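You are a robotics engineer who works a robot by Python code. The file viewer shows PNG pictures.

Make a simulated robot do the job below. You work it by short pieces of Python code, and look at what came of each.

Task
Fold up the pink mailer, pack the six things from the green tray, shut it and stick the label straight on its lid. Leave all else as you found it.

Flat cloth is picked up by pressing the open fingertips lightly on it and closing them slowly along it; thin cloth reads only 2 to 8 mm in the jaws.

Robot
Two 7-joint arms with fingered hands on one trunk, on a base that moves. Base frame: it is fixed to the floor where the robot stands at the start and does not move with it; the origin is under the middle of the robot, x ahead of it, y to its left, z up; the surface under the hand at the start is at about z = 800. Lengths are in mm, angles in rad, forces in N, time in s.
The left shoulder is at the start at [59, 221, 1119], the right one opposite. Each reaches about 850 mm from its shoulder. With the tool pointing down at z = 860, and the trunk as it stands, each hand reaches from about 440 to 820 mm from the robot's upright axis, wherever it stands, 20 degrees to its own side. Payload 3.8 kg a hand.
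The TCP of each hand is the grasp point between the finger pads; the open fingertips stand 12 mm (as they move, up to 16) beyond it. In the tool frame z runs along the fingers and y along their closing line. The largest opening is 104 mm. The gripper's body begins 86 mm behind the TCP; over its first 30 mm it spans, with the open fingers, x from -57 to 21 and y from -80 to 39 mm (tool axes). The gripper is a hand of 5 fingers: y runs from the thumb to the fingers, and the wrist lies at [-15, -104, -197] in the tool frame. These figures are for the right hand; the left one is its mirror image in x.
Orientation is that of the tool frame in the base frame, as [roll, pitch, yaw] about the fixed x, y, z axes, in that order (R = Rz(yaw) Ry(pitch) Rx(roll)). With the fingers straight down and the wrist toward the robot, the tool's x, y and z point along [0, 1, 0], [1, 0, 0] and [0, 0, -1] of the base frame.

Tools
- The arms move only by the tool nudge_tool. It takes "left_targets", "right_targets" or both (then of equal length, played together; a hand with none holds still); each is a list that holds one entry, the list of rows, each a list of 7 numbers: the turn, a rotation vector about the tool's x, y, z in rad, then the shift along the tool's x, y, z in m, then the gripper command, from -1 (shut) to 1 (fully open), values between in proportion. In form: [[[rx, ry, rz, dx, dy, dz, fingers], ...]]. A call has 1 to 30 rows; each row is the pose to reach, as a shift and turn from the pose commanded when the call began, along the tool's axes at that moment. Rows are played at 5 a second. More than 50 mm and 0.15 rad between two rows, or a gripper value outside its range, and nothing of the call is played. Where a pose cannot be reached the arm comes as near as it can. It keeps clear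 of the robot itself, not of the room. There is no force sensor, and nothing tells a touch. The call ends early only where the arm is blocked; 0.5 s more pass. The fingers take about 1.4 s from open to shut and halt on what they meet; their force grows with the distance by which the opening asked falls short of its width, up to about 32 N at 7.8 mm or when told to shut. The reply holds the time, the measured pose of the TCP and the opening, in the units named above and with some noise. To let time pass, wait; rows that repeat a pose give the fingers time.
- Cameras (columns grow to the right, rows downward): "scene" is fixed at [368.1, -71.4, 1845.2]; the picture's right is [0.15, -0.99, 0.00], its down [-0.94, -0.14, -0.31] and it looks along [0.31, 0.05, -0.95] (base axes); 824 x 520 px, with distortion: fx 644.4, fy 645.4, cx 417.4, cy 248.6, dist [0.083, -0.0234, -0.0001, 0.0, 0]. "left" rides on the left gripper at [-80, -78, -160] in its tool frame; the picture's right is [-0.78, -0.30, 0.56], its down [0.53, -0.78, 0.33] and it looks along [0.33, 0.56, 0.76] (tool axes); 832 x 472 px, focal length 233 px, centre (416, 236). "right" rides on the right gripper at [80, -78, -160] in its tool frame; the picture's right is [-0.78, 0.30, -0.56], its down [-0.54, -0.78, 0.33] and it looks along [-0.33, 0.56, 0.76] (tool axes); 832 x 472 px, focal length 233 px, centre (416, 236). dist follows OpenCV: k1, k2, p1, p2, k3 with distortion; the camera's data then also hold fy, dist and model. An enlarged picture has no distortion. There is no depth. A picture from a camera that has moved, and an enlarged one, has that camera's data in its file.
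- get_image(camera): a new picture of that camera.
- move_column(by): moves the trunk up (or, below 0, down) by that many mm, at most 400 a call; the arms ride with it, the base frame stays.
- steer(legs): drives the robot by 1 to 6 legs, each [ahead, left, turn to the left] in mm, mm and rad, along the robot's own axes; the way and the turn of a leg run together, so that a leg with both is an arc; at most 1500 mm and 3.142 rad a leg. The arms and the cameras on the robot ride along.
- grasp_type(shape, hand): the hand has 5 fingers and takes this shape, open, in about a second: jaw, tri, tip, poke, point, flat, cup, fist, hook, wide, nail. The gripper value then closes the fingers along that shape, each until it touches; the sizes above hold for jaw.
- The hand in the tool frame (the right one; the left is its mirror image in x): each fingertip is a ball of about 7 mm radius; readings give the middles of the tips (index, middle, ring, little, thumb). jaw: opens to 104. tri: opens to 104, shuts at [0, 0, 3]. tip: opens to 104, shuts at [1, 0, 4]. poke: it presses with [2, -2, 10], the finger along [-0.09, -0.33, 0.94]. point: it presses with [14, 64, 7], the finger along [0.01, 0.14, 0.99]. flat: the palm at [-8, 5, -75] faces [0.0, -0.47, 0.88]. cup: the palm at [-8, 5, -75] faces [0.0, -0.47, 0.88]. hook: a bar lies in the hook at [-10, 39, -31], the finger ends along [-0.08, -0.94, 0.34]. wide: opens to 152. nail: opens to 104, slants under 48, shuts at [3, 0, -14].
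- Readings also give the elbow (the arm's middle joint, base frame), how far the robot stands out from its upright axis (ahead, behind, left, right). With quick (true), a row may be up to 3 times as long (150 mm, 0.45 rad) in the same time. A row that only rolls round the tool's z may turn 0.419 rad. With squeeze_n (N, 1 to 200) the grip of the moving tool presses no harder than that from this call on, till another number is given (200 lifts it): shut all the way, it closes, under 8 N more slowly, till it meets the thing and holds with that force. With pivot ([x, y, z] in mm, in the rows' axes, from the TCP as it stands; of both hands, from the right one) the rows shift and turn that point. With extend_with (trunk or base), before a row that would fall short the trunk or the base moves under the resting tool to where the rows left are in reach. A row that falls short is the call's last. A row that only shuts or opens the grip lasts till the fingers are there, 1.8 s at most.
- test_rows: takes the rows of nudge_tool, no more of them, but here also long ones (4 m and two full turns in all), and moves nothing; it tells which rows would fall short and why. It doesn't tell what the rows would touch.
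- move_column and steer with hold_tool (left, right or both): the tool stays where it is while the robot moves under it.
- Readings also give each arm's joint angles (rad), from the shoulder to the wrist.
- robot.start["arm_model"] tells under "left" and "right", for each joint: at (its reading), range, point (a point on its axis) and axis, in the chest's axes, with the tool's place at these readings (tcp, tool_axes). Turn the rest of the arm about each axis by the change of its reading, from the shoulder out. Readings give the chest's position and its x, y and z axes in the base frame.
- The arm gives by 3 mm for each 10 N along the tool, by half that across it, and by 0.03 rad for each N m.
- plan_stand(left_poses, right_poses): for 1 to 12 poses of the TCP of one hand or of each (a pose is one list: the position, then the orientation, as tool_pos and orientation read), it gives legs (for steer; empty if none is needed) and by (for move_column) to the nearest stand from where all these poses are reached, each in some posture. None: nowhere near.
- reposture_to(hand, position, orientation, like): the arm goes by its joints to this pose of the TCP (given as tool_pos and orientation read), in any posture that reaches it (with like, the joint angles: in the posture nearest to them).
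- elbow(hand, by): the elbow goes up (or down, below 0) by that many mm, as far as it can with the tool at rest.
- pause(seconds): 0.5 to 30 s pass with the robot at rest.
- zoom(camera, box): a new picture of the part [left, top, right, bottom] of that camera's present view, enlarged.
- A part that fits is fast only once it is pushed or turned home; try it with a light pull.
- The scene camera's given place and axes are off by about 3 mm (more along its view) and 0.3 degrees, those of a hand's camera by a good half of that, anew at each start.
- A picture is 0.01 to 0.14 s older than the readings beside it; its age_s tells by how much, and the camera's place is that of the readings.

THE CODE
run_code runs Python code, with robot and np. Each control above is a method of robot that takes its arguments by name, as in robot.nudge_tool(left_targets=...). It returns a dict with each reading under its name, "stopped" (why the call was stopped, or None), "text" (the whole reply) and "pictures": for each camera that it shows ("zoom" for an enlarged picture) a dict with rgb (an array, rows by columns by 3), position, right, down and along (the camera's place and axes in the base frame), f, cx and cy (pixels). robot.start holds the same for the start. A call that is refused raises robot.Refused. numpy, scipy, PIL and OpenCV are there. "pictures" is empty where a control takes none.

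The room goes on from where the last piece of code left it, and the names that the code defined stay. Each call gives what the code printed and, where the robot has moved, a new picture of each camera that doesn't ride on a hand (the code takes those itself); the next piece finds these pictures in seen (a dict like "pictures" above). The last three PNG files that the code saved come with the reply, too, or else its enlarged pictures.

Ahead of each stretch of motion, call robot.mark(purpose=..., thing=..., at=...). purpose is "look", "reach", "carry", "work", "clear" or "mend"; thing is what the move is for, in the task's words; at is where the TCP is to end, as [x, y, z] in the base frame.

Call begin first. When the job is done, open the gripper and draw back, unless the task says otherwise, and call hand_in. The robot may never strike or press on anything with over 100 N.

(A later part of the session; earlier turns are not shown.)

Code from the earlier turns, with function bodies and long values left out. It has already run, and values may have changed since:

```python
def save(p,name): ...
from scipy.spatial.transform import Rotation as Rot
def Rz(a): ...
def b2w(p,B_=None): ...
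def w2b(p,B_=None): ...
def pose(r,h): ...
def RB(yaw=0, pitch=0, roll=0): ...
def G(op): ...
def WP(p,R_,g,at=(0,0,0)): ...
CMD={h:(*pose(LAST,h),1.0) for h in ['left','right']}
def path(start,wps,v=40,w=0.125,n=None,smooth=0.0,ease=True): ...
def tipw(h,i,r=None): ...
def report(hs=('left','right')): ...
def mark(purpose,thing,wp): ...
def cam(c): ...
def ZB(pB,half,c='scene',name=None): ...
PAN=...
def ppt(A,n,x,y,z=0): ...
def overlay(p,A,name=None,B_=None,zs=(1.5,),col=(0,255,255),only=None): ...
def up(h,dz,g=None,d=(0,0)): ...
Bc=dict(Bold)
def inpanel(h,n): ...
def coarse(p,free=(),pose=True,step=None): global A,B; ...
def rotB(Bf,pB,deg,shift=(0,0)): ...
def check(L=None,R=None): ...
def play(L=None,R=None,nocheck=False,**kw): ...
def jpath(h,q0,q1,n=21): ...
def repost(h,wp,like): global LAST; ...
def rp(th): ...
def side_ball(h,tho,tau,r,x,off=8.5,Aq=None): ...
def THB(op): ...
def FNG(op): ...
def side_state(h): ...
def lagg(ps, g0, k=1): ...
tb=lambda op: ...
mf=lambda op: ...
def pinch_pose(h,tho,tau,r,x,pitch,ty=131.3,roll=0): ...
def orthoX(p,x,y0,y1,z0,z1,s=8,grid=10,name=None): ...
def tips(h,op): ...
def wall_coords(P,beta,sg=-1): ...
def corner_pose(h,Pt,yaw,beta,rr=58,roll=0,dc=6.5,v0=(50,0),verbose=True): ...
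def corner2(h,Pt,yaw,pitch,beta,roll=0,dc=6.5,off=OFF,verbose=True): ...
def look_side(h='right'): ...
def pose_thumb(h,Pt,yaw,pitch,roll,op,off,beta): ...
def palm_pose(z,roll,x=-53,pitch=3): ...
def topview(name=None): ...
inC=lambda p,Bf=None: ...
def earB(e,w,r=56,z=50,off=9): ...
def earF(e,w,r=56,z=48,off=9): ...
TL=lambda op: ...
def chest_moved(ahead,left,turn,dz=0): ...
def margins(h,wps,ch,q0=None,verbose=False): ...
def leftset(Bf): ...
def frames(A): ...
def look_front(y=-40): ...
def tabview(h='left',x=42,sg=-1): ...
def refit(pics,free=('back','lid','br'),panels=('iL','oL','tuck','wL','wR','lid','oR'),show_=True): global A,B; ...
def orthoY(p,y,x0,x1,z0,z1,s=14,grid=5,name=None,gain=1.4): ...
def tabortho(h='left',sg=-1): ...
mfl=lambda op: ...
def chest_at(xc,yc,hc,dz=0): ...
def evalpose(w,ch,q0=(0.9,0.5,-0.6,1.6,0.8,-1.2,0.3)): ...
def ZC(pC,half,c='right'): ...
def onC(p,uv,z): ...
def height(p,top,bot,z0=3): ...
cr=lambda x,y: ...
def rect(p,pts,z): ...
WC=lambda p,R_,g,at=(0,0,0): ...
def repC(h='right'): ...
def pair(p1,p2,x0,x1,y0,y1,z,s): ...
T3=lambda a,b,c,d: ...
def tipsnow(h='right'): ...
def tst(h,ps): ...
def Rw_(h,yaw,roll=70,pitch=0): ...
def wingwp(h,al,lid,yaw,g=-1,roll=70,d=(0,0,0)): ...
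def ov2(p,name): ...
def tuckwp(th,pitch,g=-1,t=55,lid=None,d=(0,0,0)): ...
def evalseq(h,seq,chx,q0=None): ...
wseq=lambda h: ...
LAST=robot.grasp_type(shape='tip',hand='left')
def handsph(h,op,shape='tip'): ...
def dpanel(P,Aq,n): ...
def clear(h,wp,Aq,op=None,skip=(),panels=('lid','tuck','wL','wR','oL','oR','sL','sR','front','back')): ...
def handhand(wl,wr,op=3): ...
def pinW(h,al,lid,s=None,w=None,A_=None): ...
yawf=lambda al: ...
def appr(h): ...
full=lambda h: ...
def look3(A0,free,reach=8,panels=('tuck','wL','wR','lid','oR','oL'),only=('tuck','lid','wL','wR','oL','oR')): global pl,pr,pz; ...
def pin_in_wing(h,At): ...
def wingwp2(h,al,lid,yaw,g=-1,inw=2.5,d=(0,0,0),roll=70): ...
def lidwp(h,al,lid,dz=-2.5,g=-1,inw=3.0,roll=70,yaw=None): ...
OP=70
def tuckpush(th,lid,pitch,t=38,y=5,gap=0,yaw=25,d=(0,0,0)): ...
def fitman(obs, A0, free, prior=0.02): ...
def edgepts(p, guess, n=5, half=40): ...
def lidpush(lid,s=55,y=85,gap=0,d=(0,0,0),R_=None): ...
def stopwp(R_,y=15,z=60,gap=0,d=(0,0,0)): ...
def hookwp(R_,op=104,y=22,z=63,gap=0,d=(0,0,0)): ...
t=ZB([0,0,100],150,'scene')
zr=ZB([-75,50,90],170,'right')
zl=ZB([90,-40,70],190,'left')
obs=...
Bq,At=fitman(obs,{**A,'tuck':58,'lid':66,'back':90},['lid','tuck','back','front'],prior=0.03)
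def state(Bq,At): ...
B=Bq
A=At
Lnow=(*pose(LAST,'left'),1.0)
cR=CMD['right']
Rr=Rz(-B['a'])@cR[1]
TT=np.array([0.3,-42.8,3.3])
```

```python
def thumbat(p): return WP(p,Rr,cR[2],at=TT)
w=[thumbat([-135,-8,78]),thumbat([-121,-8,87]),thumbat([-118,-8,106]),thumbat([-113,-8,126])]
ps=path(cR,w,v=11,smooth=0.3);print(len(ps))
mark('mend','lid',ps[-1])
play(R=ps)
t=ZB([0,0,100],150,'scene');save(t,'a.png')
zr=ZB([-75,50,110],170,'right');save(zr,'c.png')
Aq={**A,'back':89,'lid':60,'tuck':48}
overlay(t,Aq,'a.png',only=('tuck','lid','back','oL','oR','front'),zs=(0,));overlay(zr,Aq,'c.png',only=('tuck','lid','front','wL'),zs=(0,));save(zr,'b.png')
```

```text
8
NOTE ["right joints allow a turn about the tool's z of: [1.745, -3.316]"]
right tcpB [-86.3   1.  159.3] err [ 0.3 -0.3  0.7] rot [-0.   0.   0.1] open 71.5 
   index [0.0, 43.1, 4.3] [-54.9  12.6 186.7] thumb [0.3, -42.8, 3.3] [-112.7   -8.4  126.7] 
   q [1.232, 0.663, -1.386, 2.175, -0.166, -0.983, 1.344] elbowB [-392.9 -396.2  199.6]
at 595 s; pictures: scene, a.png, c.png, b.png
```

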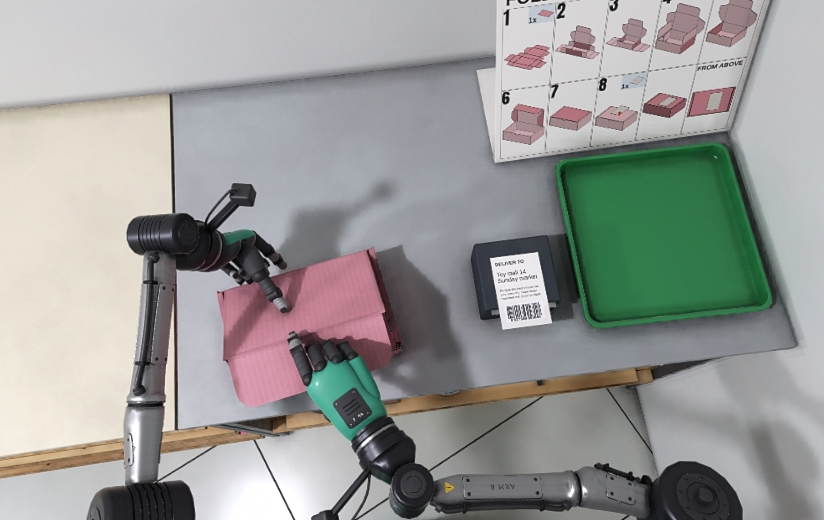

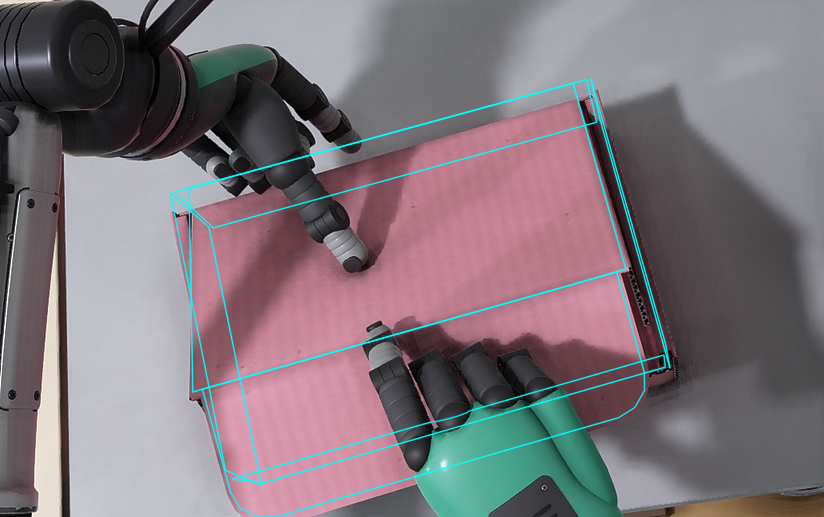

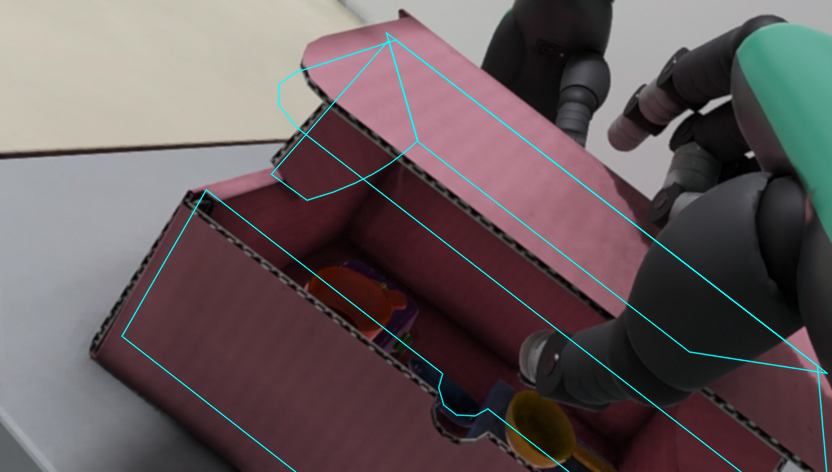

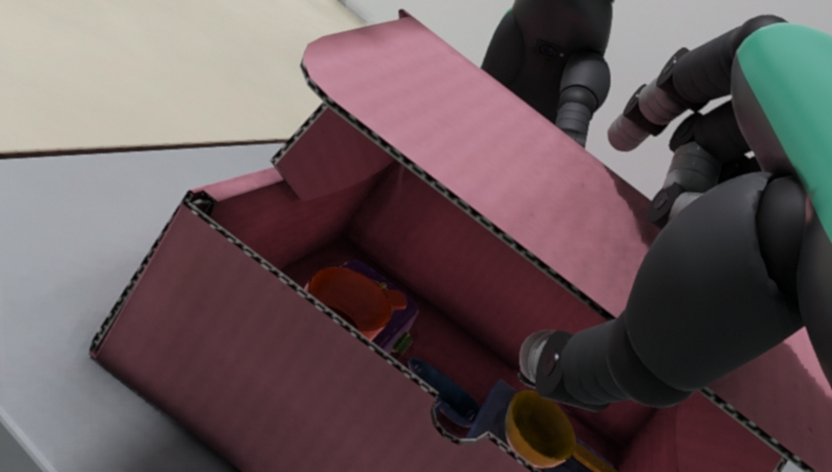

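```python
obs=[(t,(590,97),'back',157.5,-120.8,0),(t,(597,92),'oR',80.5,-201.8,-1),(t,(173,212),'oL',80.5,201.8,-1),(t,(191,399),'lid',312.8,113.5,0),(t,(629,269),'lid',312.8,-113.5,0),
     (t,(450,135),'back',157.5,-50,-1.2,(0,5)),(t,(350,496),'tuck',384.7,50,0,(0,5)),(t,(655,370),'front',-157.8,-115,0,(0,5)),
     (zr,(188,200),'front',-157.8,120.8,0),(zr,(92,353),'front',-79.3,122,-1),(zr,(402,12),'lid',312.8,113.5,0),(zr,(500,233),'tuck',384.7,30,0,(0,5)),(zr,(380,140),'tuck',384.7,70,0,(0,5)),(zr,(200,440),'front',-79.3,40,-1,(0,5)),(zr,(438,397),'front',-157.8,10.5,0),(zr,(275,162),'wL',281.5,181.2,0)]
Bq,At=fitman(obs,{**A,'tuck':40,'lid':58,'back':91},['lid','tuck','back','front'],prior=0.03)
overlay(t,At,'a.png',B_=Bq,only=('tuck','lid','back','oL','oR','front'),zs=(0,));overlay(zr,At,'c.png',B_=Bq,only=('tuck','lid','front','wL'),zs=(0,))
state(Bq,At);print(w2b(tipw('right',4),Bq).round(0))
```

```text
shift [-10.6  -1.8] angle 25.19 {'lid': np.float64(53.9), 'tuck': np.float64(51.1), 'back': np.float64(89.8), 'front': np.float64(86.0)} res [ 1.2 -1.2  0.3 -0.2  0.4  0.5 -0.3 -1.1  1.2 -1.3 -0.8  2.4  1.  -0.   0.3  0.   0.7 -1.  -1.   0.   0.3 -0.9  0.1 -1.6 -1.  -1.7]
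hinge [79.6  0.  79.7] front top [-84.7  50.   79.8] tip [-115.1    0.   153.2] phi 36.3
L index on back [ 61.7  21.4 -21. ]
L thumb on lid [90.2 24.9 -9.4]
R index on tuck [ -5.3  15.  -14.2]
[-102.   -5.  127.]
at 595 s; pictures: a.png, c.png
```

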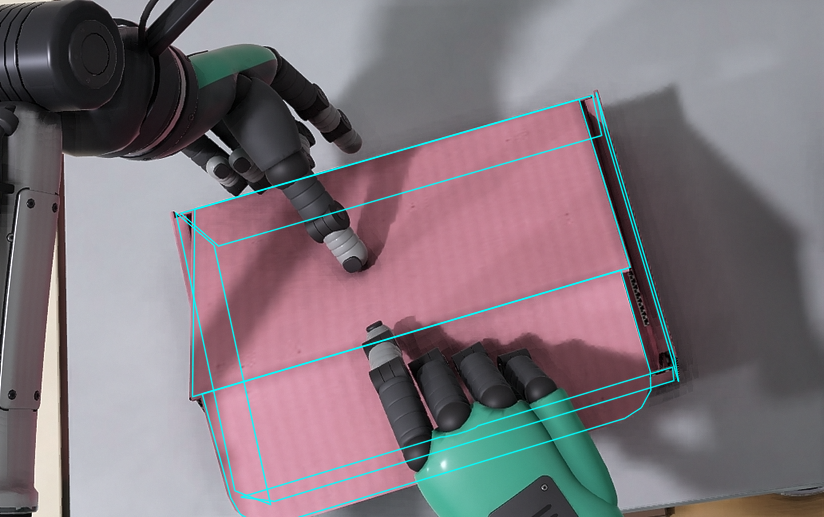

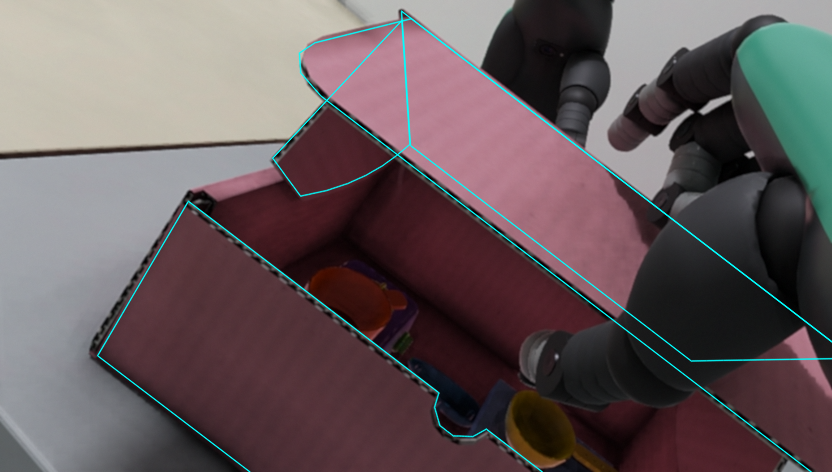

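```python
B=Bq;A=At;A['wL']=87.5;A['wR']=87.5
RH=RB(0,-43,-25)
def hookwp(R_,op=104,y=22,z=62,gap=0,d=(0,0,0),back=None):
    p=ppt({**A,'back':back or A['back']},'back',79.3+z,y,-(1.25+7+gap))
    return WP(p+np.array(d,float),R_,G(op),at=np.array([-0.3,60.5,1.5]))
wl=hookwp(RH,back=86.5,gap=-0.5,y=18)
print(w2b(wl[0]).round(1),w2b(CMD['left'][0]).round(1),clear('left',wl,A,op=106),clear('left',wl,{**A,'back':86.5,'lid':180-86.5-34},op=106),tst('left',[wl])[:80])
def tp(th,ph,bk,pitch,t=42,gap=0,d=(0,0,0),y=16):
    p=ppt({**A,'tuck':th,'lid':180-bk-ph,'back':bk},'tuck',312.8+t,y,-(1.25+7+gap))
    return WP(p+np.array(d,float),RB(21,pitch),G(OP),at=np.array([0.2,42.3,4.0]))
wr=[tp(51,36.3,89.8,43,t=18,gap=9),tp(51,36.3,89.8,40,t=42,gap=6),tp(51,36.3,89.8,39,t=44,gap=0.5)]
Rp_=path(CMD['right'],wr,v=13,smooth=0.3);Lp=path(CMD['left'],[wl],n=len(Rp_));print(len(Rp_))
print([clear('right',p_,A)[0] for p_ in Rp_])
mark('reach','tuck flap',wr[-1])
play(L=Lp,R=Rp_)
seq=[(57,36,89.5,39),(66,35.7,88.5,40),(76,35.3,87.5,42),(86,34.8,86.5,44),(95,34.3,86.3,45),(101,34,86.3,46),(103,33.8,86.3,46)]
ps=[tp(th,ph,bk,pi,t=44-3*(th-51)/52,d=(2.0*(th-51)/52,0,0)) for th,ph,bk,pi in seq]
mark('work','tuck flap',ps[-1])
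play(R=ps)
report(['left'])
t=ZB([0,0,100],150,'scene');zr=ZB([-75,50,100],170,'right');save(zr,'b.png')
Aq={**A,'back':86.3,'lid':180-86.3-33.8,'tuck':101}
overlay(t,Aq,'a.png',only=('tuck','lid','back','oL','oR','front'),zs=(0,));overlay(zr,Aq,'c.png',only=('tuck','lid','front','wL'),zs=(0,));
```

```text
[ 47.4  18.9 105.1] [ 57.8  22.8 102.9] [(-3.0, 'ttip', 'lid'), (1.0, 'itip', 'back'), (6.0, 'curl', 'lid')] [(-2.0, 'itip', 'back'), (-1.0, 'ttip', 'lid'), (5.0, 'curl', 'lid')] every row is in reach
6
[(4.0, 'tip_', 'tuck'), (8.0, 'itip', 'tuck'), (8.0, 'itip', 'tuck'), (7.0, 'itip', 'tuck'), (4.0, 'itip', 'tuck'), (1.0, 'itip', 'tuck')]
NOTE ["left joints allow a turn about the tool's z of: [0.873, -0.175]", "right joints allow a turn about the tool's z of: [1.571, -3.316]"]
left tcpB [ 47.3  20.4 106.8] err [-0.1  1.5  1.7] rot [-0.2 -0.1 -0.1] open 97.3 
   index [0.0, 58.6, 2.2] [88.9 19.2 65.4] thumb [-0.9, -59.6, 2.3] [  2.5  18.8 146.2] 
   q [1.478, 0.141, -0.641, 0.569, 1.011, -1.677, 0.691] elbowB [-223.8  215.3  265.9]
right tcpB [-123.5    3.4  145.4] err [-0.1  0.2 -0. ] rot [ 0.1  0.1 -0.1] open 71.5 
   index [0.0, 43.1, 4.3] [-89.6  16.2 169.1] thumb [0.3, -42.8, 3.3] [-152.8   -7.4  115.9] 
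   q [1.237, 0.712, -1.415, 2.309, -0.058, -1.079, 1.299] elbowB [-395.1 -398.1  207.1]
NOTE ["right joints allow a turn about the tool's z of: [2.094, -3.665]"]
right tcpB [-98.    5.6 104.1] err [-3.   1.4  1.2] rot [ 0.1 -0.5  0.3] open 68.9 
   index [1.3, 40.8, 3.5] [-69.9  18.  131.3] thumb [0.3, -42.8, 3.3] [-123.3   -4.    70.8] 
   q [1.101, 0.693, -1.454, 2.159, -0.415, -0.915, 1.459] elbowB [-409.3 -393.   174.7]
left tcpB [ 47.1  19.9 105.2] err [-0.3  1.   0.1] rot [-0.1 -0.3 -0.2] open 97.7 
   index [-0.3, 60.4, 1.0] [91.  19.  63.7] thumb [0.3, -60.7, 1.1] [  1.7  19.9 145.5] 
   q [1.477, 0.145, -0.641, 0.576, 1.009, -1.674, 0.691] elbowB [-224.6  215.7  265.5]
at 601 s; pictures: scene, b.png, a.png, c.png
```

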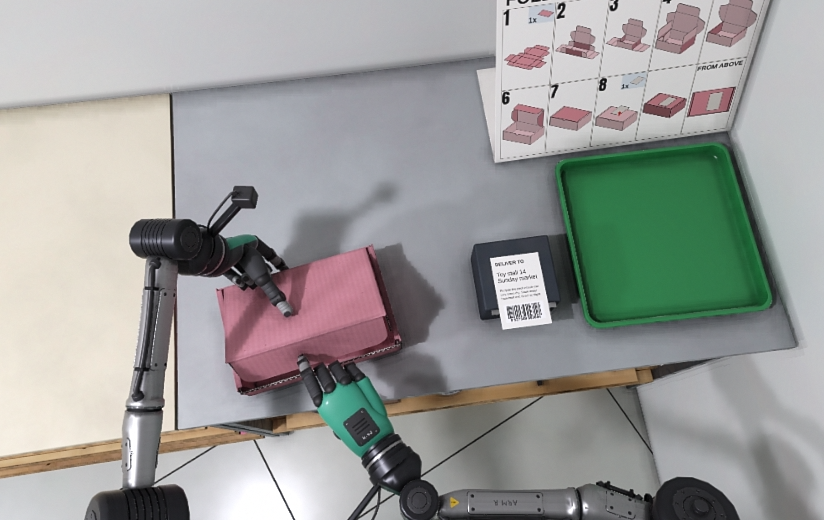

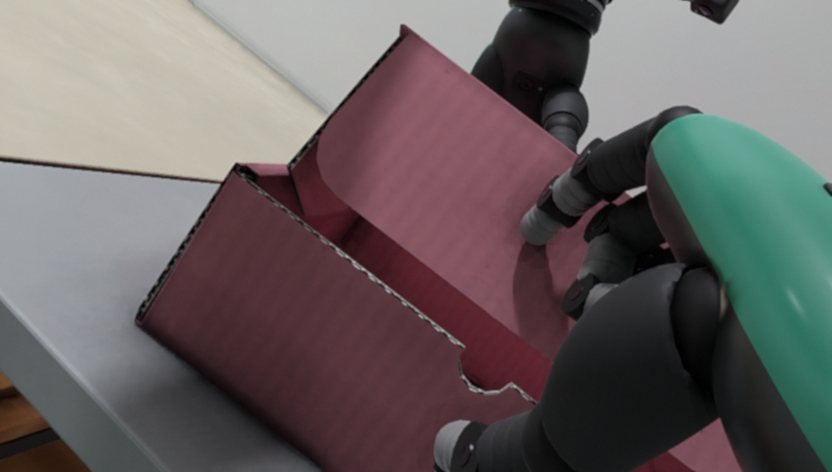

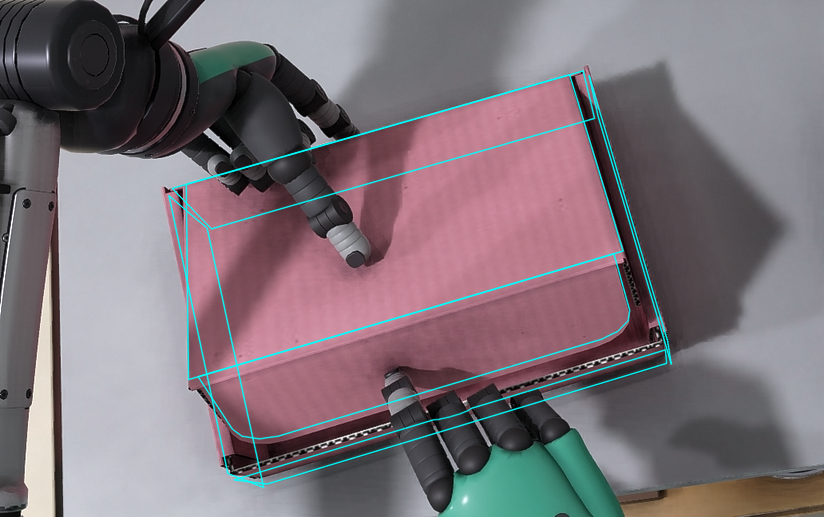

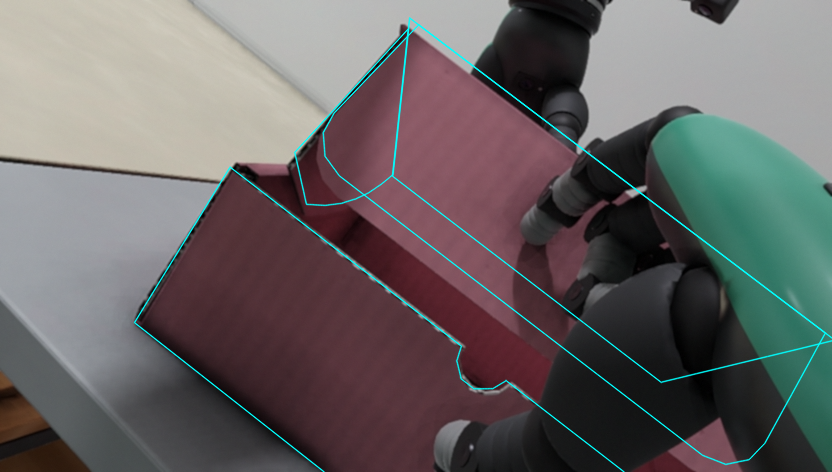

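```python
obs=[(t,(583,72),'back',157.5,-120.8,0),(t,(588,67),'oR',80.5,-201.8,-1),(t,(165,188),'oL',80.5,201.8,-1),(t,(190,388),'lid',312.8,113.5,0),(t,(625,258),'lid',312.8,-113.5,0),
     (t,(450,107),'back',157.5,-50,-1.2,(0,5)),(t,(320,428),'tuck',384.7,60,0,(0,5)),(t,(560,363),'tuck',384.7,-60,0,(0,5)),(t,(620,356),'front',-157.8,-100,0,(0,5)),(t,(300,453),'front',-157.8,80,0,(0,5)),
     (zr,(237,167),'front',-157.8,120.8,0),(zr,(137,322),'front',-79.3,122,-1),(zr,(404,26),'lid',312.8,113.5,0),(zr,(450,281),'tuck',384.7,40,-1.2,(0,5)),(zr,(240,403),'front',-79.3,40,-1,(0,5)),(zr,(464,347),'front',-157.8,10.5,0),(zr,(290,166),'wL',281.5,181.2,0)]
Bq,At=fitman(obs,{**Aq,'tuck':99},['lid','tuck','back','front'],prior=0.03)
state(Bq,At);overlay(zr,At,'c.png',B_=Bq,only=('tuck','lid','front','wL'),zs=(0,));overlay(t,At,'a.png',B_=Bq,only=('tuck','lid','back','oL','oR','front'),zs=(0,));
print('R cmd index',w2b(CMD['right'][0]+CMD['right'][1]@np.array([0.2,42.3,4.0]),Bq).round(1))
```

```text
shift [ 4.  -0.6] angle 25.23 {'lid': np.float64(59.1), 'tuck': np.float64(98.7), 'back': np.float64(89.3), 'front': np.float64(85.6)} res [ 0.4 -1.   0.8  0.5  0.8  0.6  0.9 -0.3  1.4  0.  -0.3  1.8 -1.9  0.2  0.  -0.3  0.3  0.6 -1.  -1.8 -0.5 -0.6 -1.1  0.  -1.1 -0.9 -1.3]
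hinge [80.2  0.  79.7] front top [-85.3  50.   79.8] tip [-80.    0.   94.8] phi 31.6
L index on back [62.3 19.5 -7. ]
L thumb on lid [104.7  20.5 -12.9]
R index on tuck [35.9 18.6 -8.6]
R cmd index [-68.9  16.6 130.5]
at 601 s; pictures: c.png, a.png
```

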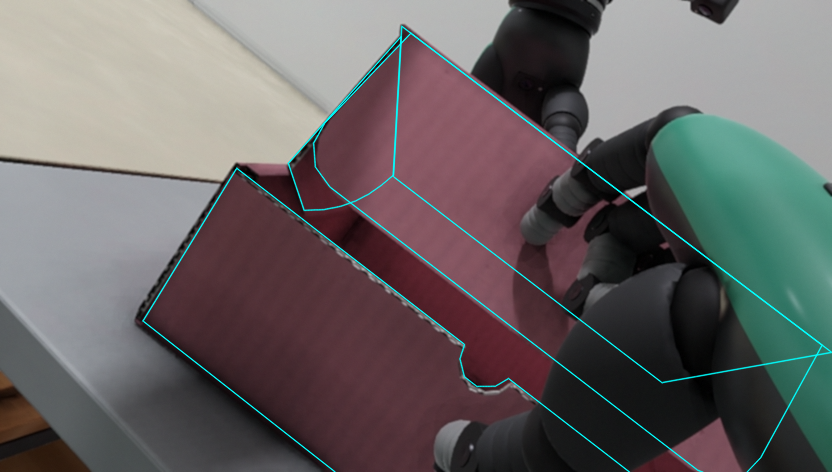

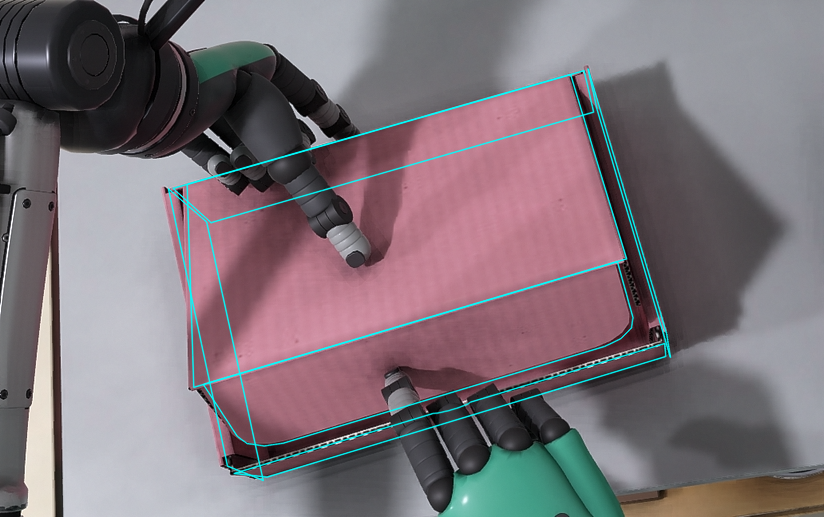

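```python
B=Bq;A=At
from scipy.optimize import brentq
IL=np.array([-0.3,60.5,1.5]);TLf=np.array([0.3,-60.5,1.3])
Pidx=w2b(CMD['left'][0]+CMD['left'][1]@IL);print(Pidx.round(1))
def hookphi(ph,gap=0,dz=0):
    Aq={**A,'lid':180-A['back']-ph};Rf,tf=frames(Aq)['lid']
    def f(pi):
        R_=RB(0,pi,-25);th=Pidx+[0,0,dz]+R_@(TLf-IL);return -((th-tf)@Rf)[2]-(1.25+7.7+gap)
    pi=brentq(f,-60,0);return WP(Pidx+[0,0,dz],RB(0,pi,-25),1.0,at=IL),pi
D4=np.array([4.7,-1.5,-0.8])
seq=[(101,31.4,2.5),(102.5,30.5,1),(102.5,28,0),(102.5,25,0),(102,22,0),(101,19.8,0),(100,19,0)]
Rp_=[tp(th,ph,A['back'],46,t=36,d=D4,y=18) for th,ph,g_ in seq];Lp=[hookphi(ph,g_)[0] for th,ph,g_ in seq]
print([round(hookphi(ph,g_)[1],1) for th,ph,g_ in seq],round(hookphi(0)[1],1))
for (th,ph,g_),a,b_ in zip(seq,Lp,Rp_):
    Aq={**A,'tuck':th,'lid':180-A['back']-ph};print(ph,ppt(Aq,'tuck',384.7,0).round(0),clear('left',a,Aq,op=106,skip=('itip','ttip'))[0],clear('right',b_,Aq,skip=(('itip','tuck'),))[:2],handhand(a,b_,op=90)[0])
mark('work','lid',Rp_[-1])
play(L=Lp,R=Rp_)
t=ZB([0,0,100],150,'scene');zr=ZB([-75,50,90],170,'right');save(zr,'b.png')
overlay(t,Aq,'a.png',only=('tuck','lid','back','oL','oR','front'),zs=(0,));
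```

```text
[86.9 18.5 62.9]
[-42.1, -40.6, -37.9, -35.2, -32.5, -30.5, -29.8] -12.3
31.4 [-77.   0.  93.] (6.0, 'curl', 'lid') [(6.0, 'idip', 'tuck'), (19.0, 'idip', 'lid')] 49
30.5 [-76.   0.  90.] (5.0, 'curl', 'lid') [(5.0, 'idip', 'tuck'), (18.0, 'idip', 'lid')] 47
28 [-76.   0.  83.] (4.0, 'curl', 'lid') [(5.0, 'idip', 'tuck'), (18.0, 'idip', 'lid')] 46
25 [-76.   0.  75.] (4.0, 'curl', 'lid') [(4.0, 'idip', 'tuck'), (17.0, 'idip', 'lid')] 45
22 [-76.   0.  67.] (4.0, 'curl', 'lid') [(4.0, 'idip', 'tuck'), (16.0, 'idip', 'lid')] 45
19.8 [-77.   0.  61.] (3.0, 'curl', 'lid') [(3.0, 'idip', 'tuck'), (12.0, 'itip', 'front')] 45
19 [-78.   0.  59.] (3.0, 'curl', 'lid') [(3.0, 'idip', 'tuck'), (10.0, 'itip', 'front')] 45
NOTE ["left joints allow a turn about the tool's z of: [1.396, -0.873]", "right joints allow a turn about the tool's z of: [2.269, -3.665]"]
left tcpB [35.8 20.2 96.5] err [0.8 0.7 2.4] rot [-0.1  0.   0.3] open 96.6 
   index [-0.1, 51.1, 3.8] [78.5 18.6 68.1] thumb [-1.6, -59.8, 0.8] [-16.1  18.2 126.2] 
   q [1.251, 0.323, -0.665, 1.101, 0.977, -1.578, 0.852] elbowB [-245.8  274.1  208.5]
right tcpB [-107.8    5.7   67.6] err [-2.   0.9  0.1] rot [ 0. -0.  0.] open 70.6 
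   index [-0.2, 41.2, 4.7] [-77.8  17.   94. ] thumb [0.3, -42.8, 3.3] [-133.4   -3.9   34.5] 
   q [1.011, 0.684, -1.473, 2.103, -0.548, -0.88, 1.518] elbowB [-431.4 -388.   159.4]
at 605 s; pictures: scene, b.png, a.png
```

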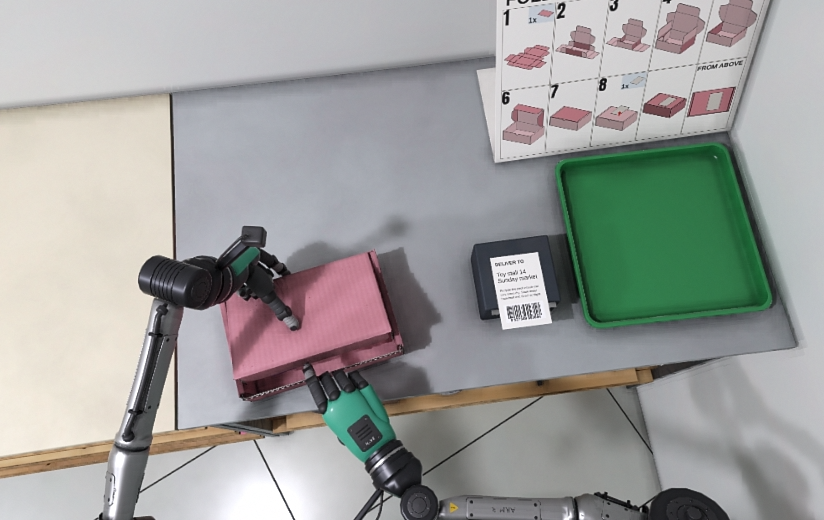

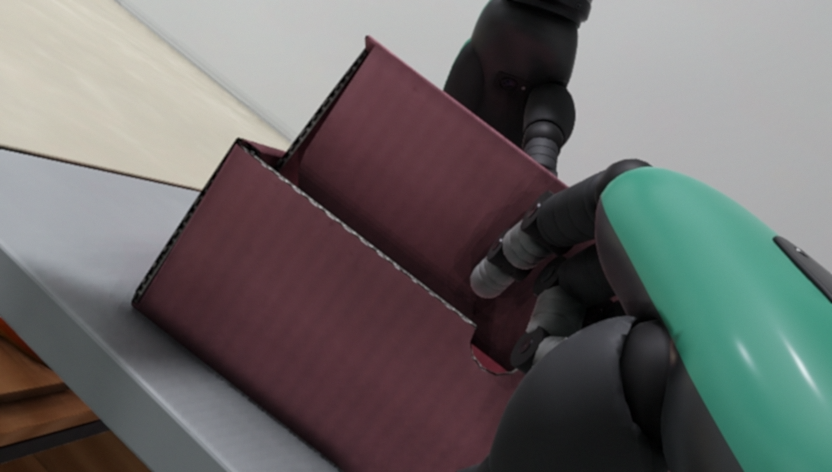

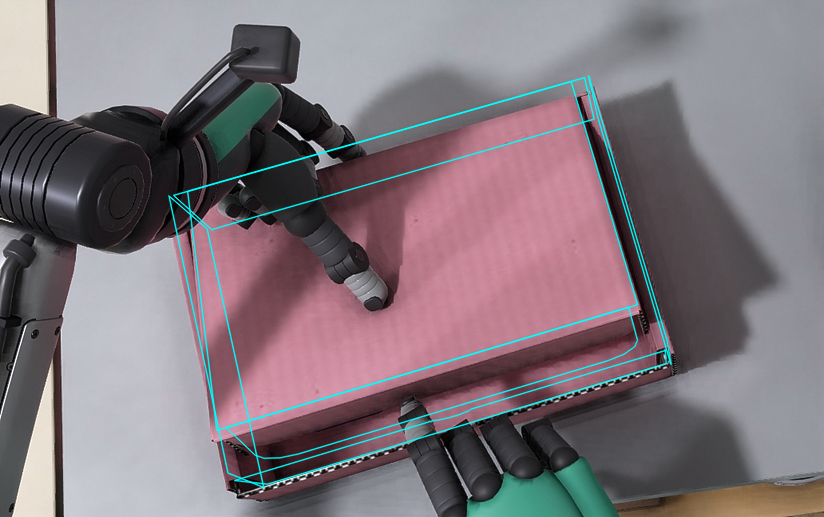

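```python
obs=[(t,(588,93),'back',157.5,-120.8,0),(t,(213,441),'lid',312.8,113.5,0),(t,(642,312),'lid',312.8,-113.5,0),
     (t,(450,132),'back',157.5,-50,-1.2,(0,5)),(t,(620,378),'front',-157.8,-100,0,(0,5)),(t,(300,478),'front',-157.8,80,0,(0,5)),(t,(350,424),'tuck',384.7,50,0,(0,5)),
     (zr,(241,143),'front',-157.8,120.8,0),(zr,(134,303),'front',-79.3,122,-1),(zr,(369,38),'lid',312.8,113.5,0),(zr,(240,385),'front',-79.3,40,-1,(0,5)),(zr,(474,326),'front',-157.8,10.5,0),(zr,(490,357),'tuck',384.7,0,-1,(0,5))]
Bq,At=fitman(obs,{**Aq,'tuck':112},['lid','tuck','back','front'],prior=0.03)
state(Bq,At);overlay(zr,At,'c.png',B_=Bq,only=('tuck','lid','front','wL'),zs=(0,));overlay(t,At,'a.png',B_=Bq,only=('tuck','lid','back','oL','oR','front'),zs=(0,))
for th in (110,100,95,90): print(th,ppt({**At,'tuck':th},'tuck',384.7,0).round(0))
print(tipsnow('left')[0][[0,4]].round(1),w2b(b2w([-85,0,0],Bq),Bc).round(0),w2b(b2w([-85,123,0],Bq),Bc).round(0))
```

```text
shift [-8.3 -0.2] angle 25.4 {'lid': np.float64(66.1), 'tuck': np.float64(114.0), 'back': np.float64(90.9), 'front': np.float64(85.6)} res [ 0.4  0.1  0.  -0.1 -0.1 -0.5 -0.3  0.5 -0.6 -0.  -0.6  0.4  0.6  1.  -1.5 -1.   0.5  0.8 -0.2  0.1]
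hinge [78.1  0.  79.7] front top [-85.3  50.   79.8] tip [-63.7   0.   68.6] phi 23.0
L index on back [66.5 18.5 -8.6]
L thumb on lid [97.1 18.4 -9.2]
R index on tuck [46.4 17.4 -5.4]
110 [-69.   0.  69.]
100 [-81.   0.  70.]
95 [-87.   0.  72.]
90 [-93.   0.  74.]
[[ -0.5  52.2   4.2]
 [ -0.7 -57.9   2.7]] [-174.  -53.    0.] [-194.   68.    0.]
at 607 s; pictures: scene, c.png, a.png
```

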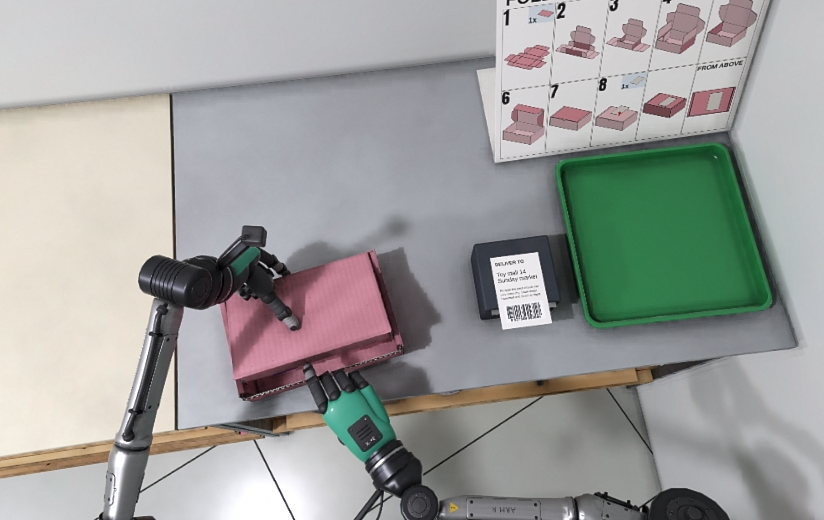

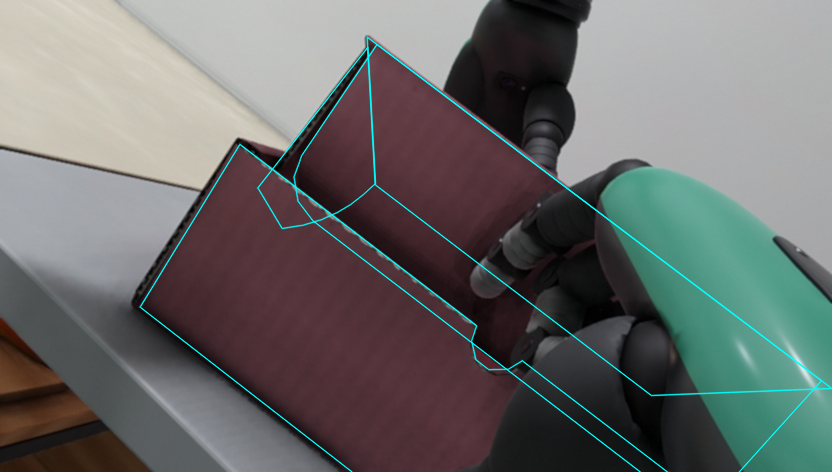

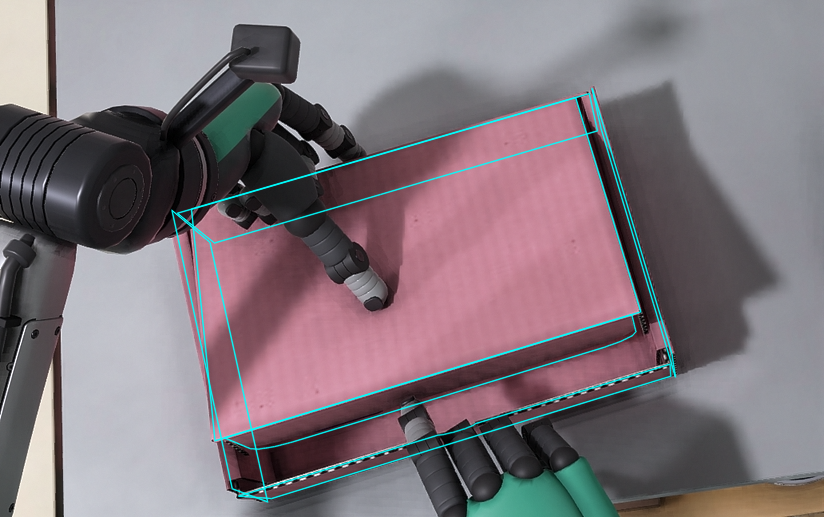

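```python
B=Bq;A=At
import inspect
np.set_printoptions(precision=1,suppress=True)
report();state(B,A)
ps=ZB([-20,0,70],150,name='a.png')
pl=cam('left');pr=cam('right');save(pl,'b.png');save(pr,'c.png')
print(PAN)
```

```text
left tcpB [44.2 20.2 96.5] err [0.8 0.7 2.4] rot [-0.1  0.   0.3] open 96.6 
   index [-0.1, 51.1, 3.8] [86.9 18.5 68.1] thumb [-1.6, -59.8, 0.8] [ -7.7  18.4 126.2] 
   q [1.251, 0.323, -0.665, 1.101, 0.977, -1.578, 0.852] elbowB [-236.6  275.   208.5]
right tcpB [-99.4   6.2  67.6] err [-2.   0.9  0.1] rot [ 0. -0.  0.] open 70.6 
   index [-0.2, 41.2, 4.7] [-69.4  17.4  94. ] thumb [0.3, -42.8, 3.3] [-125.    -3.3   34.5] 
   q [1.011, 0.684, -1.473, 2.103, -0.548, -0.88, 1.518] elbowB [-424.3 -386.5  159.4]
hinge [78.1  0.  79.7] front top [-85.3  50.   79.8] tip [-63.7   0.   68.6] phi 23.0
L index on back [66.5 18.5 -8.6]
L thumb on lid [97.1 18.4 -9.2]
R index on tuck [46.4 17.4 -5.4]
{'base': (None, None, None, [(79.3, 123.3), (79.3, -123.3), (-79.3, -123.3), (-79.3, 123.3)]), 'front': ('base', (-79.3, 0), (-1, 0), [(-79.3, 120.8), (-157.8, 120.8), (-157.8, 10.5), (-152, 8.5), (-147.3, 3), (-147.3, -3), (-152, -8.5), (-157.8, -10.5), (-157.8, -120.8), (-79.3, -120.8)]), 'back': ('base', (79.3, 0), (1, 0), [(79.3, 120.8), (157.5, 120.8), (157.5, -120.8), (79.3, -120.8)]), 'lid': ('back', (157.5, 0), (1, 0), [(157.5, 112.7), (312.8, 112.7), (312.8, -112.7), (157.5, -112.7)]), 'tuck': ('lid', (312.8, 0), (1, 0), [(312.8, 107.8), (366, 107.8), (375, 105.5), (382, 98.5), (384.7, 89), (384.7, -89), (382, -98.5), (375, -105.5), (366, -107.8), (312.8, -107.8)]), 'efL': ('front', (0, 120.8), (0, 1), [(-82.5, 120.8), (-82.5, 191), (-86, 195), (-139.7, 195), (-152, 170), (-155.3, 120.8)]), 'ebL': ('back', (0, 120.8), (0, 1), [(82.5, 120.8), (82.5, 191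), (86, 195), (139.7, 195), (152, 170), (155.3, 120.8)]), 'oL': ('base', (0, 123.3), (0, 1), [(80.5, 123.3), (80.5, 201.8), (-80.5, 201.8), (-80.5, 123.3)]), 'sL': ('oL', (0, 201.8), (0, 1), [(76.5, 201.8), (76.5, 208.2), (-76.5, 208.2), (-76.5, 201.8)]), 'iL': ('sL', (0, 208.2), (0, 1), [(76.5, 208.2), (73.5, 284.5), (57, 284.5), (54, 288), (29.5, 288), (26.5, 284.5), (-26.5, 284.5), (-29.5, 288), (-54, 288), (-57, 284.5), (-73.5, 284.5), (-76.5, 208.2)]), 'wL': ('lid', (0, 112.7), (0, 1), [(159.7, 112.7), (162, 124), (167, 135.5), (176, 147), (188.5, 158.5), (205, 170), (225.5, 181.2), (281.5, 181.2), (306, 112.7)]), 'efR': ('front', (0, -120.8), (0, -1), [(-82.5, -120.8), (-82.5, -191), (-86, -195), (-139.7, -195), (-152, -170), (-155.3, -120.8)]), 'ebR': ('back', (0, -120.8), (0, -1), [(82.5, -120.8), (82.5, -191), (86, -195), (139.7, -195), (152, -170), (155.3, -120.8)]), 'oR': ('base', (0, -123.3), (0, -1), [(80.5, -123.3), (80.5, -201.8), (-80.5, -201.8), (-80.5, -123.3)]), 'sR': ('oR', (0, -201.8), (0, -1), [(76.5, -201.8), (76.5, -208.2), (-76.5, -208.2), (-76.5, -201.8)]), 'iR': ('sR', (0, -208.2), (0, -1), [(76.5, -208.2), (73.5, -284.5), (57, -284.5), (54, -288), (29.5, -288), (26.5, -284.5), (-26.5, -284.5), (-29.5, -288), (-54, -288), (-57, -284.5), (-73.5, -284.5), (-76.5, -208.2)]), 'wR': ('lid', (0, -112.7), (0, -1), [(159.7, -112.7), (162, -124), (167, -135.5), (176, -147), (188.5, -158.5), (205, -170), (225.5, -181.2), (281.5, -181.2), (306, -112.7)])}
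at 610 s; pictures: a.png, b.png, c.png
```

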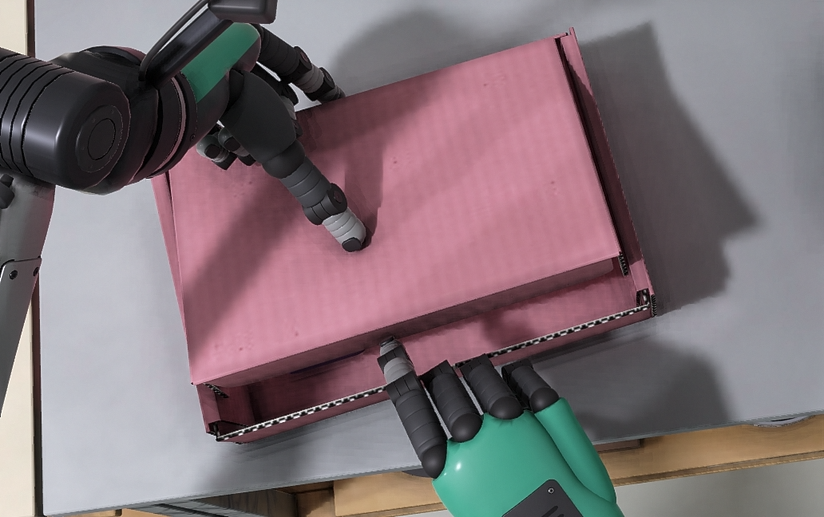

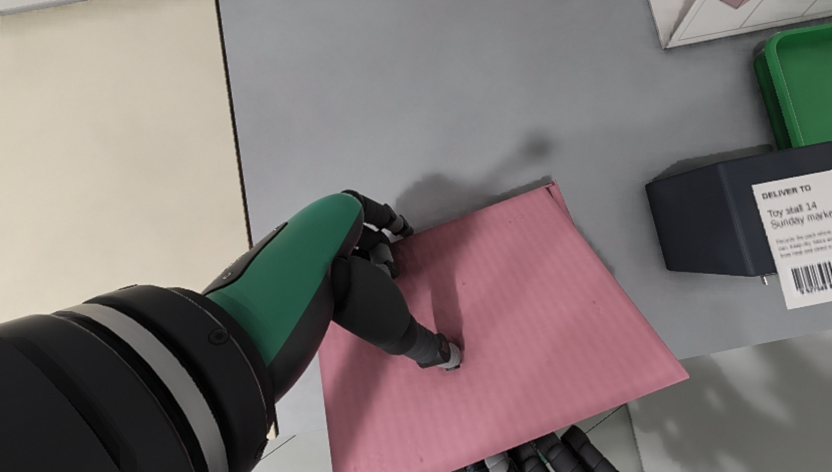

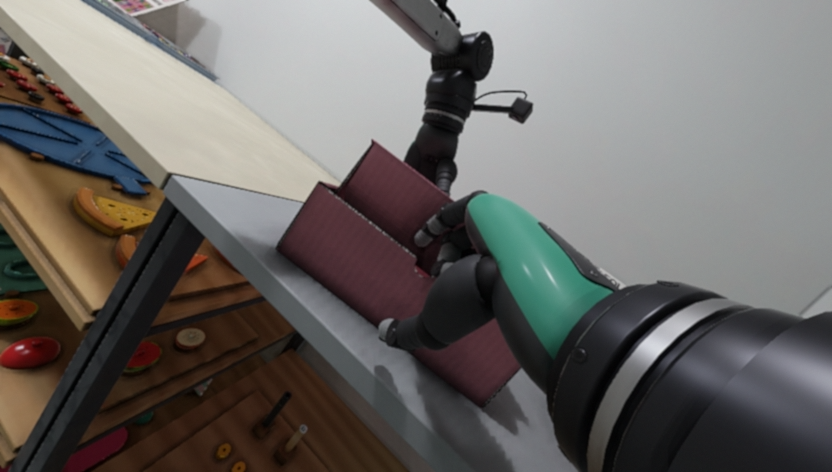

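```python
L0=CMD['left'];HG=np.array([78.1,0,79.7])
def lidrot(dphi,d=(0,0,0)):
    # lower the lid by dphi degrees: the hand turns about the hinge
    Rb=Rot.from_euler('y',-dphi,degrees=True).as_matrix();Rw=Rz(B['a'])@Rb@Rz(B['a']).T;c=b2w(HG)
    return (c+Rw@(L0[0]-c)+Rz(B['a'])@np.array(d,float),Rw@L0[1],L0[2])
th=np.array(LAST['left_fingertips'][4]);ix=np.array(LAST['left_fingertips'][0])
for d in [0,8,16,23,25]:
    w=lidrot(d);Aq={**A,'lid':A['lid']+d,'tuck':95}
    print(d,'thumb',w2b(w[0]+w[1]@th),'index',w2b(w[0]+w[1]@ix),clear('left',w,Aq))
print(tst('left',[lidrot(d) for d in np.arange(2,26,2)]))
print(LAST['left_fingertips'],LAST['right_fingertips'])
print([w2b(tipw('left',i)) for i in range(5)]);print([w2b(tipw('right',i)) for i in range(5)])
```

```text
0 thumb [ -8.5  17.9 123.8] index [86.  17.7 65.7] [(-5.0, 'ttip', 'lid'), (5.0, 'curl', 'lid'), (6.0, 'itip', 'back')]
8 thumb [-13.8  17.9 111.3] index [87.9 17.7 66.9] [(-5.0, 'ttip', 'lid'), (5.0, 'curl', 'lid'), (8.0, 'curl', 'lid')]
16 thumb [-17.3  17.9  98.2] index [89.6 17.7 68.4] [(-5.0, 'ttip', 'lid'), (5.0, 'curl', 'lid'), (8.0, 'curl', 'lid')]
23 thumb [-18.9  17.9  86.4] index [90.9 17.7 69.9] [(-5.0, 'ttip', 'lid'), (5.0, 'curl', 'lid'), (8.0, 'curl', 'lid')]
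25 thumb [-19.   17.9  83. ] index [91.2 17.7 70.4] [(-5.0, 'ttip', 'lid'), (5.0, 'curl', 'lid'), (8.0, 'curl', 'lid')]
every row is in reach
[[-0.1, 51.1, 3.8], [9.0, -3.4, -46.5], [24.4, -6.8, -56.0], [35.8, -8.2, -61.9], [-1.6, -59.8, 0.8]] [[-0.2, 41.2, 4.7], [-9.2, -2.4, -47.4], [-24.6, -7.3, -55.3], [-36.1, -8.4, -61.1], [0.3, -42.8, 3.3]]
[array([86.9, 18.5, 68.1]), array([ 60.3,  48.1, 131.4]), array([ 58.4,  66.1, 134.9]), array([ 57.4,  78.9, 136. ]), array([ -7.7,  18.4, 126.2])]
[array([-69.4,  17.4,  94. ]), array([-129.6,  -15.2,   98.8]), array([-132.6,  -32.8,  100.7]), array([-133.1,  -45.3,  104. ]), array([-125. ,   -3.3,   34.5])]
at 612 s; pictures: scene
```

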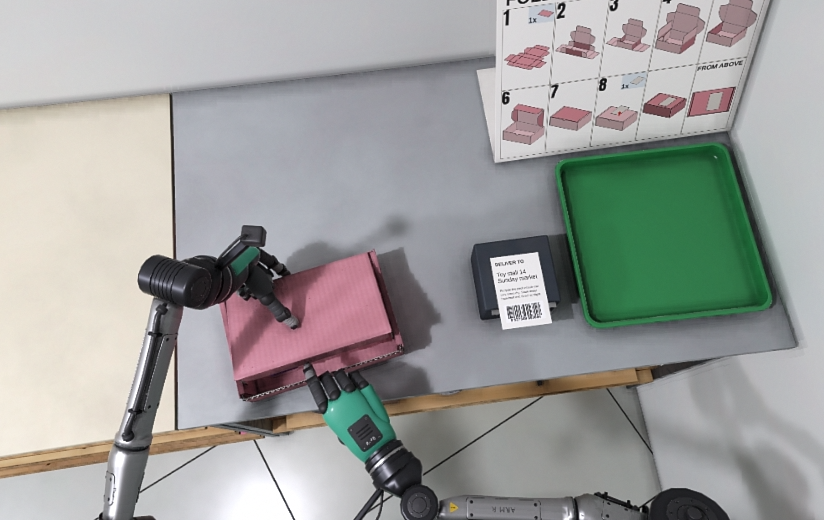

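```python
Rw=[up('right',4,d=(-16,0)),up('right',16,d=(-48,-8))]
Lp=path(CMD['left'],[lidrot(d) for d in (3,6,9)],n=10)
Rp=path(CMD['right'],Rw[:1],n=7);Rp+=path(Rp[-1],Rw[1:],n=3)
Rp=path(CMD['right'],Rw[:1],n=7,ease=False)+path(Rw[0],Rw[1:],n=3,ease=False)
mark('work','pink mailer lid',Lp[-1])
play(Lp,Rp)
ps=ZB([-20,0,70],130,name='a.png');pr=cam('right');save(pr,'c.png');pl=cam('left');save(pl,'b.png')
```

```text
NOTE ["left joints allow a turn about the tool's z of: [1.571, -1.222]", "right joints allow a turn about the tool's z of: [1.92, -3.316]"]
left tcpB [41.1 20.7 90.8] err [-0.4  1.2  2.3] rot [-0.4  0.4 -0.1] open 86.4 
   index [-1.3, 49.2, 5.3] [85.4 16.9 69.1] thumb [-0.5, -57.1, 1.4] [-12.5  20.  110.5] 
   q [1.155, 0.394, -0.667, 1.311, 0.911, -1.487, 0.895] elbowB [-249.6  293.   184. ]
right tcpB [-145.1   -0.6   83.6] err [0.3 2.2 0.1] rot [ 0.  -0.  -0.2] open 69.2 
   index [0.1, 41.5, 4.3] [-115.3   10.8  110.5] thumb [0.3, -42.8, 3.3] [-170.8   -9.9   50.5] 
   q [0.986, 0.771, -1.496, 2.288, -0.555, -0.977, 1.482] elbowB [-440.5 -405.8  161.3]
at 616 s; pictures: scene, a.png, c.png, b.png
```

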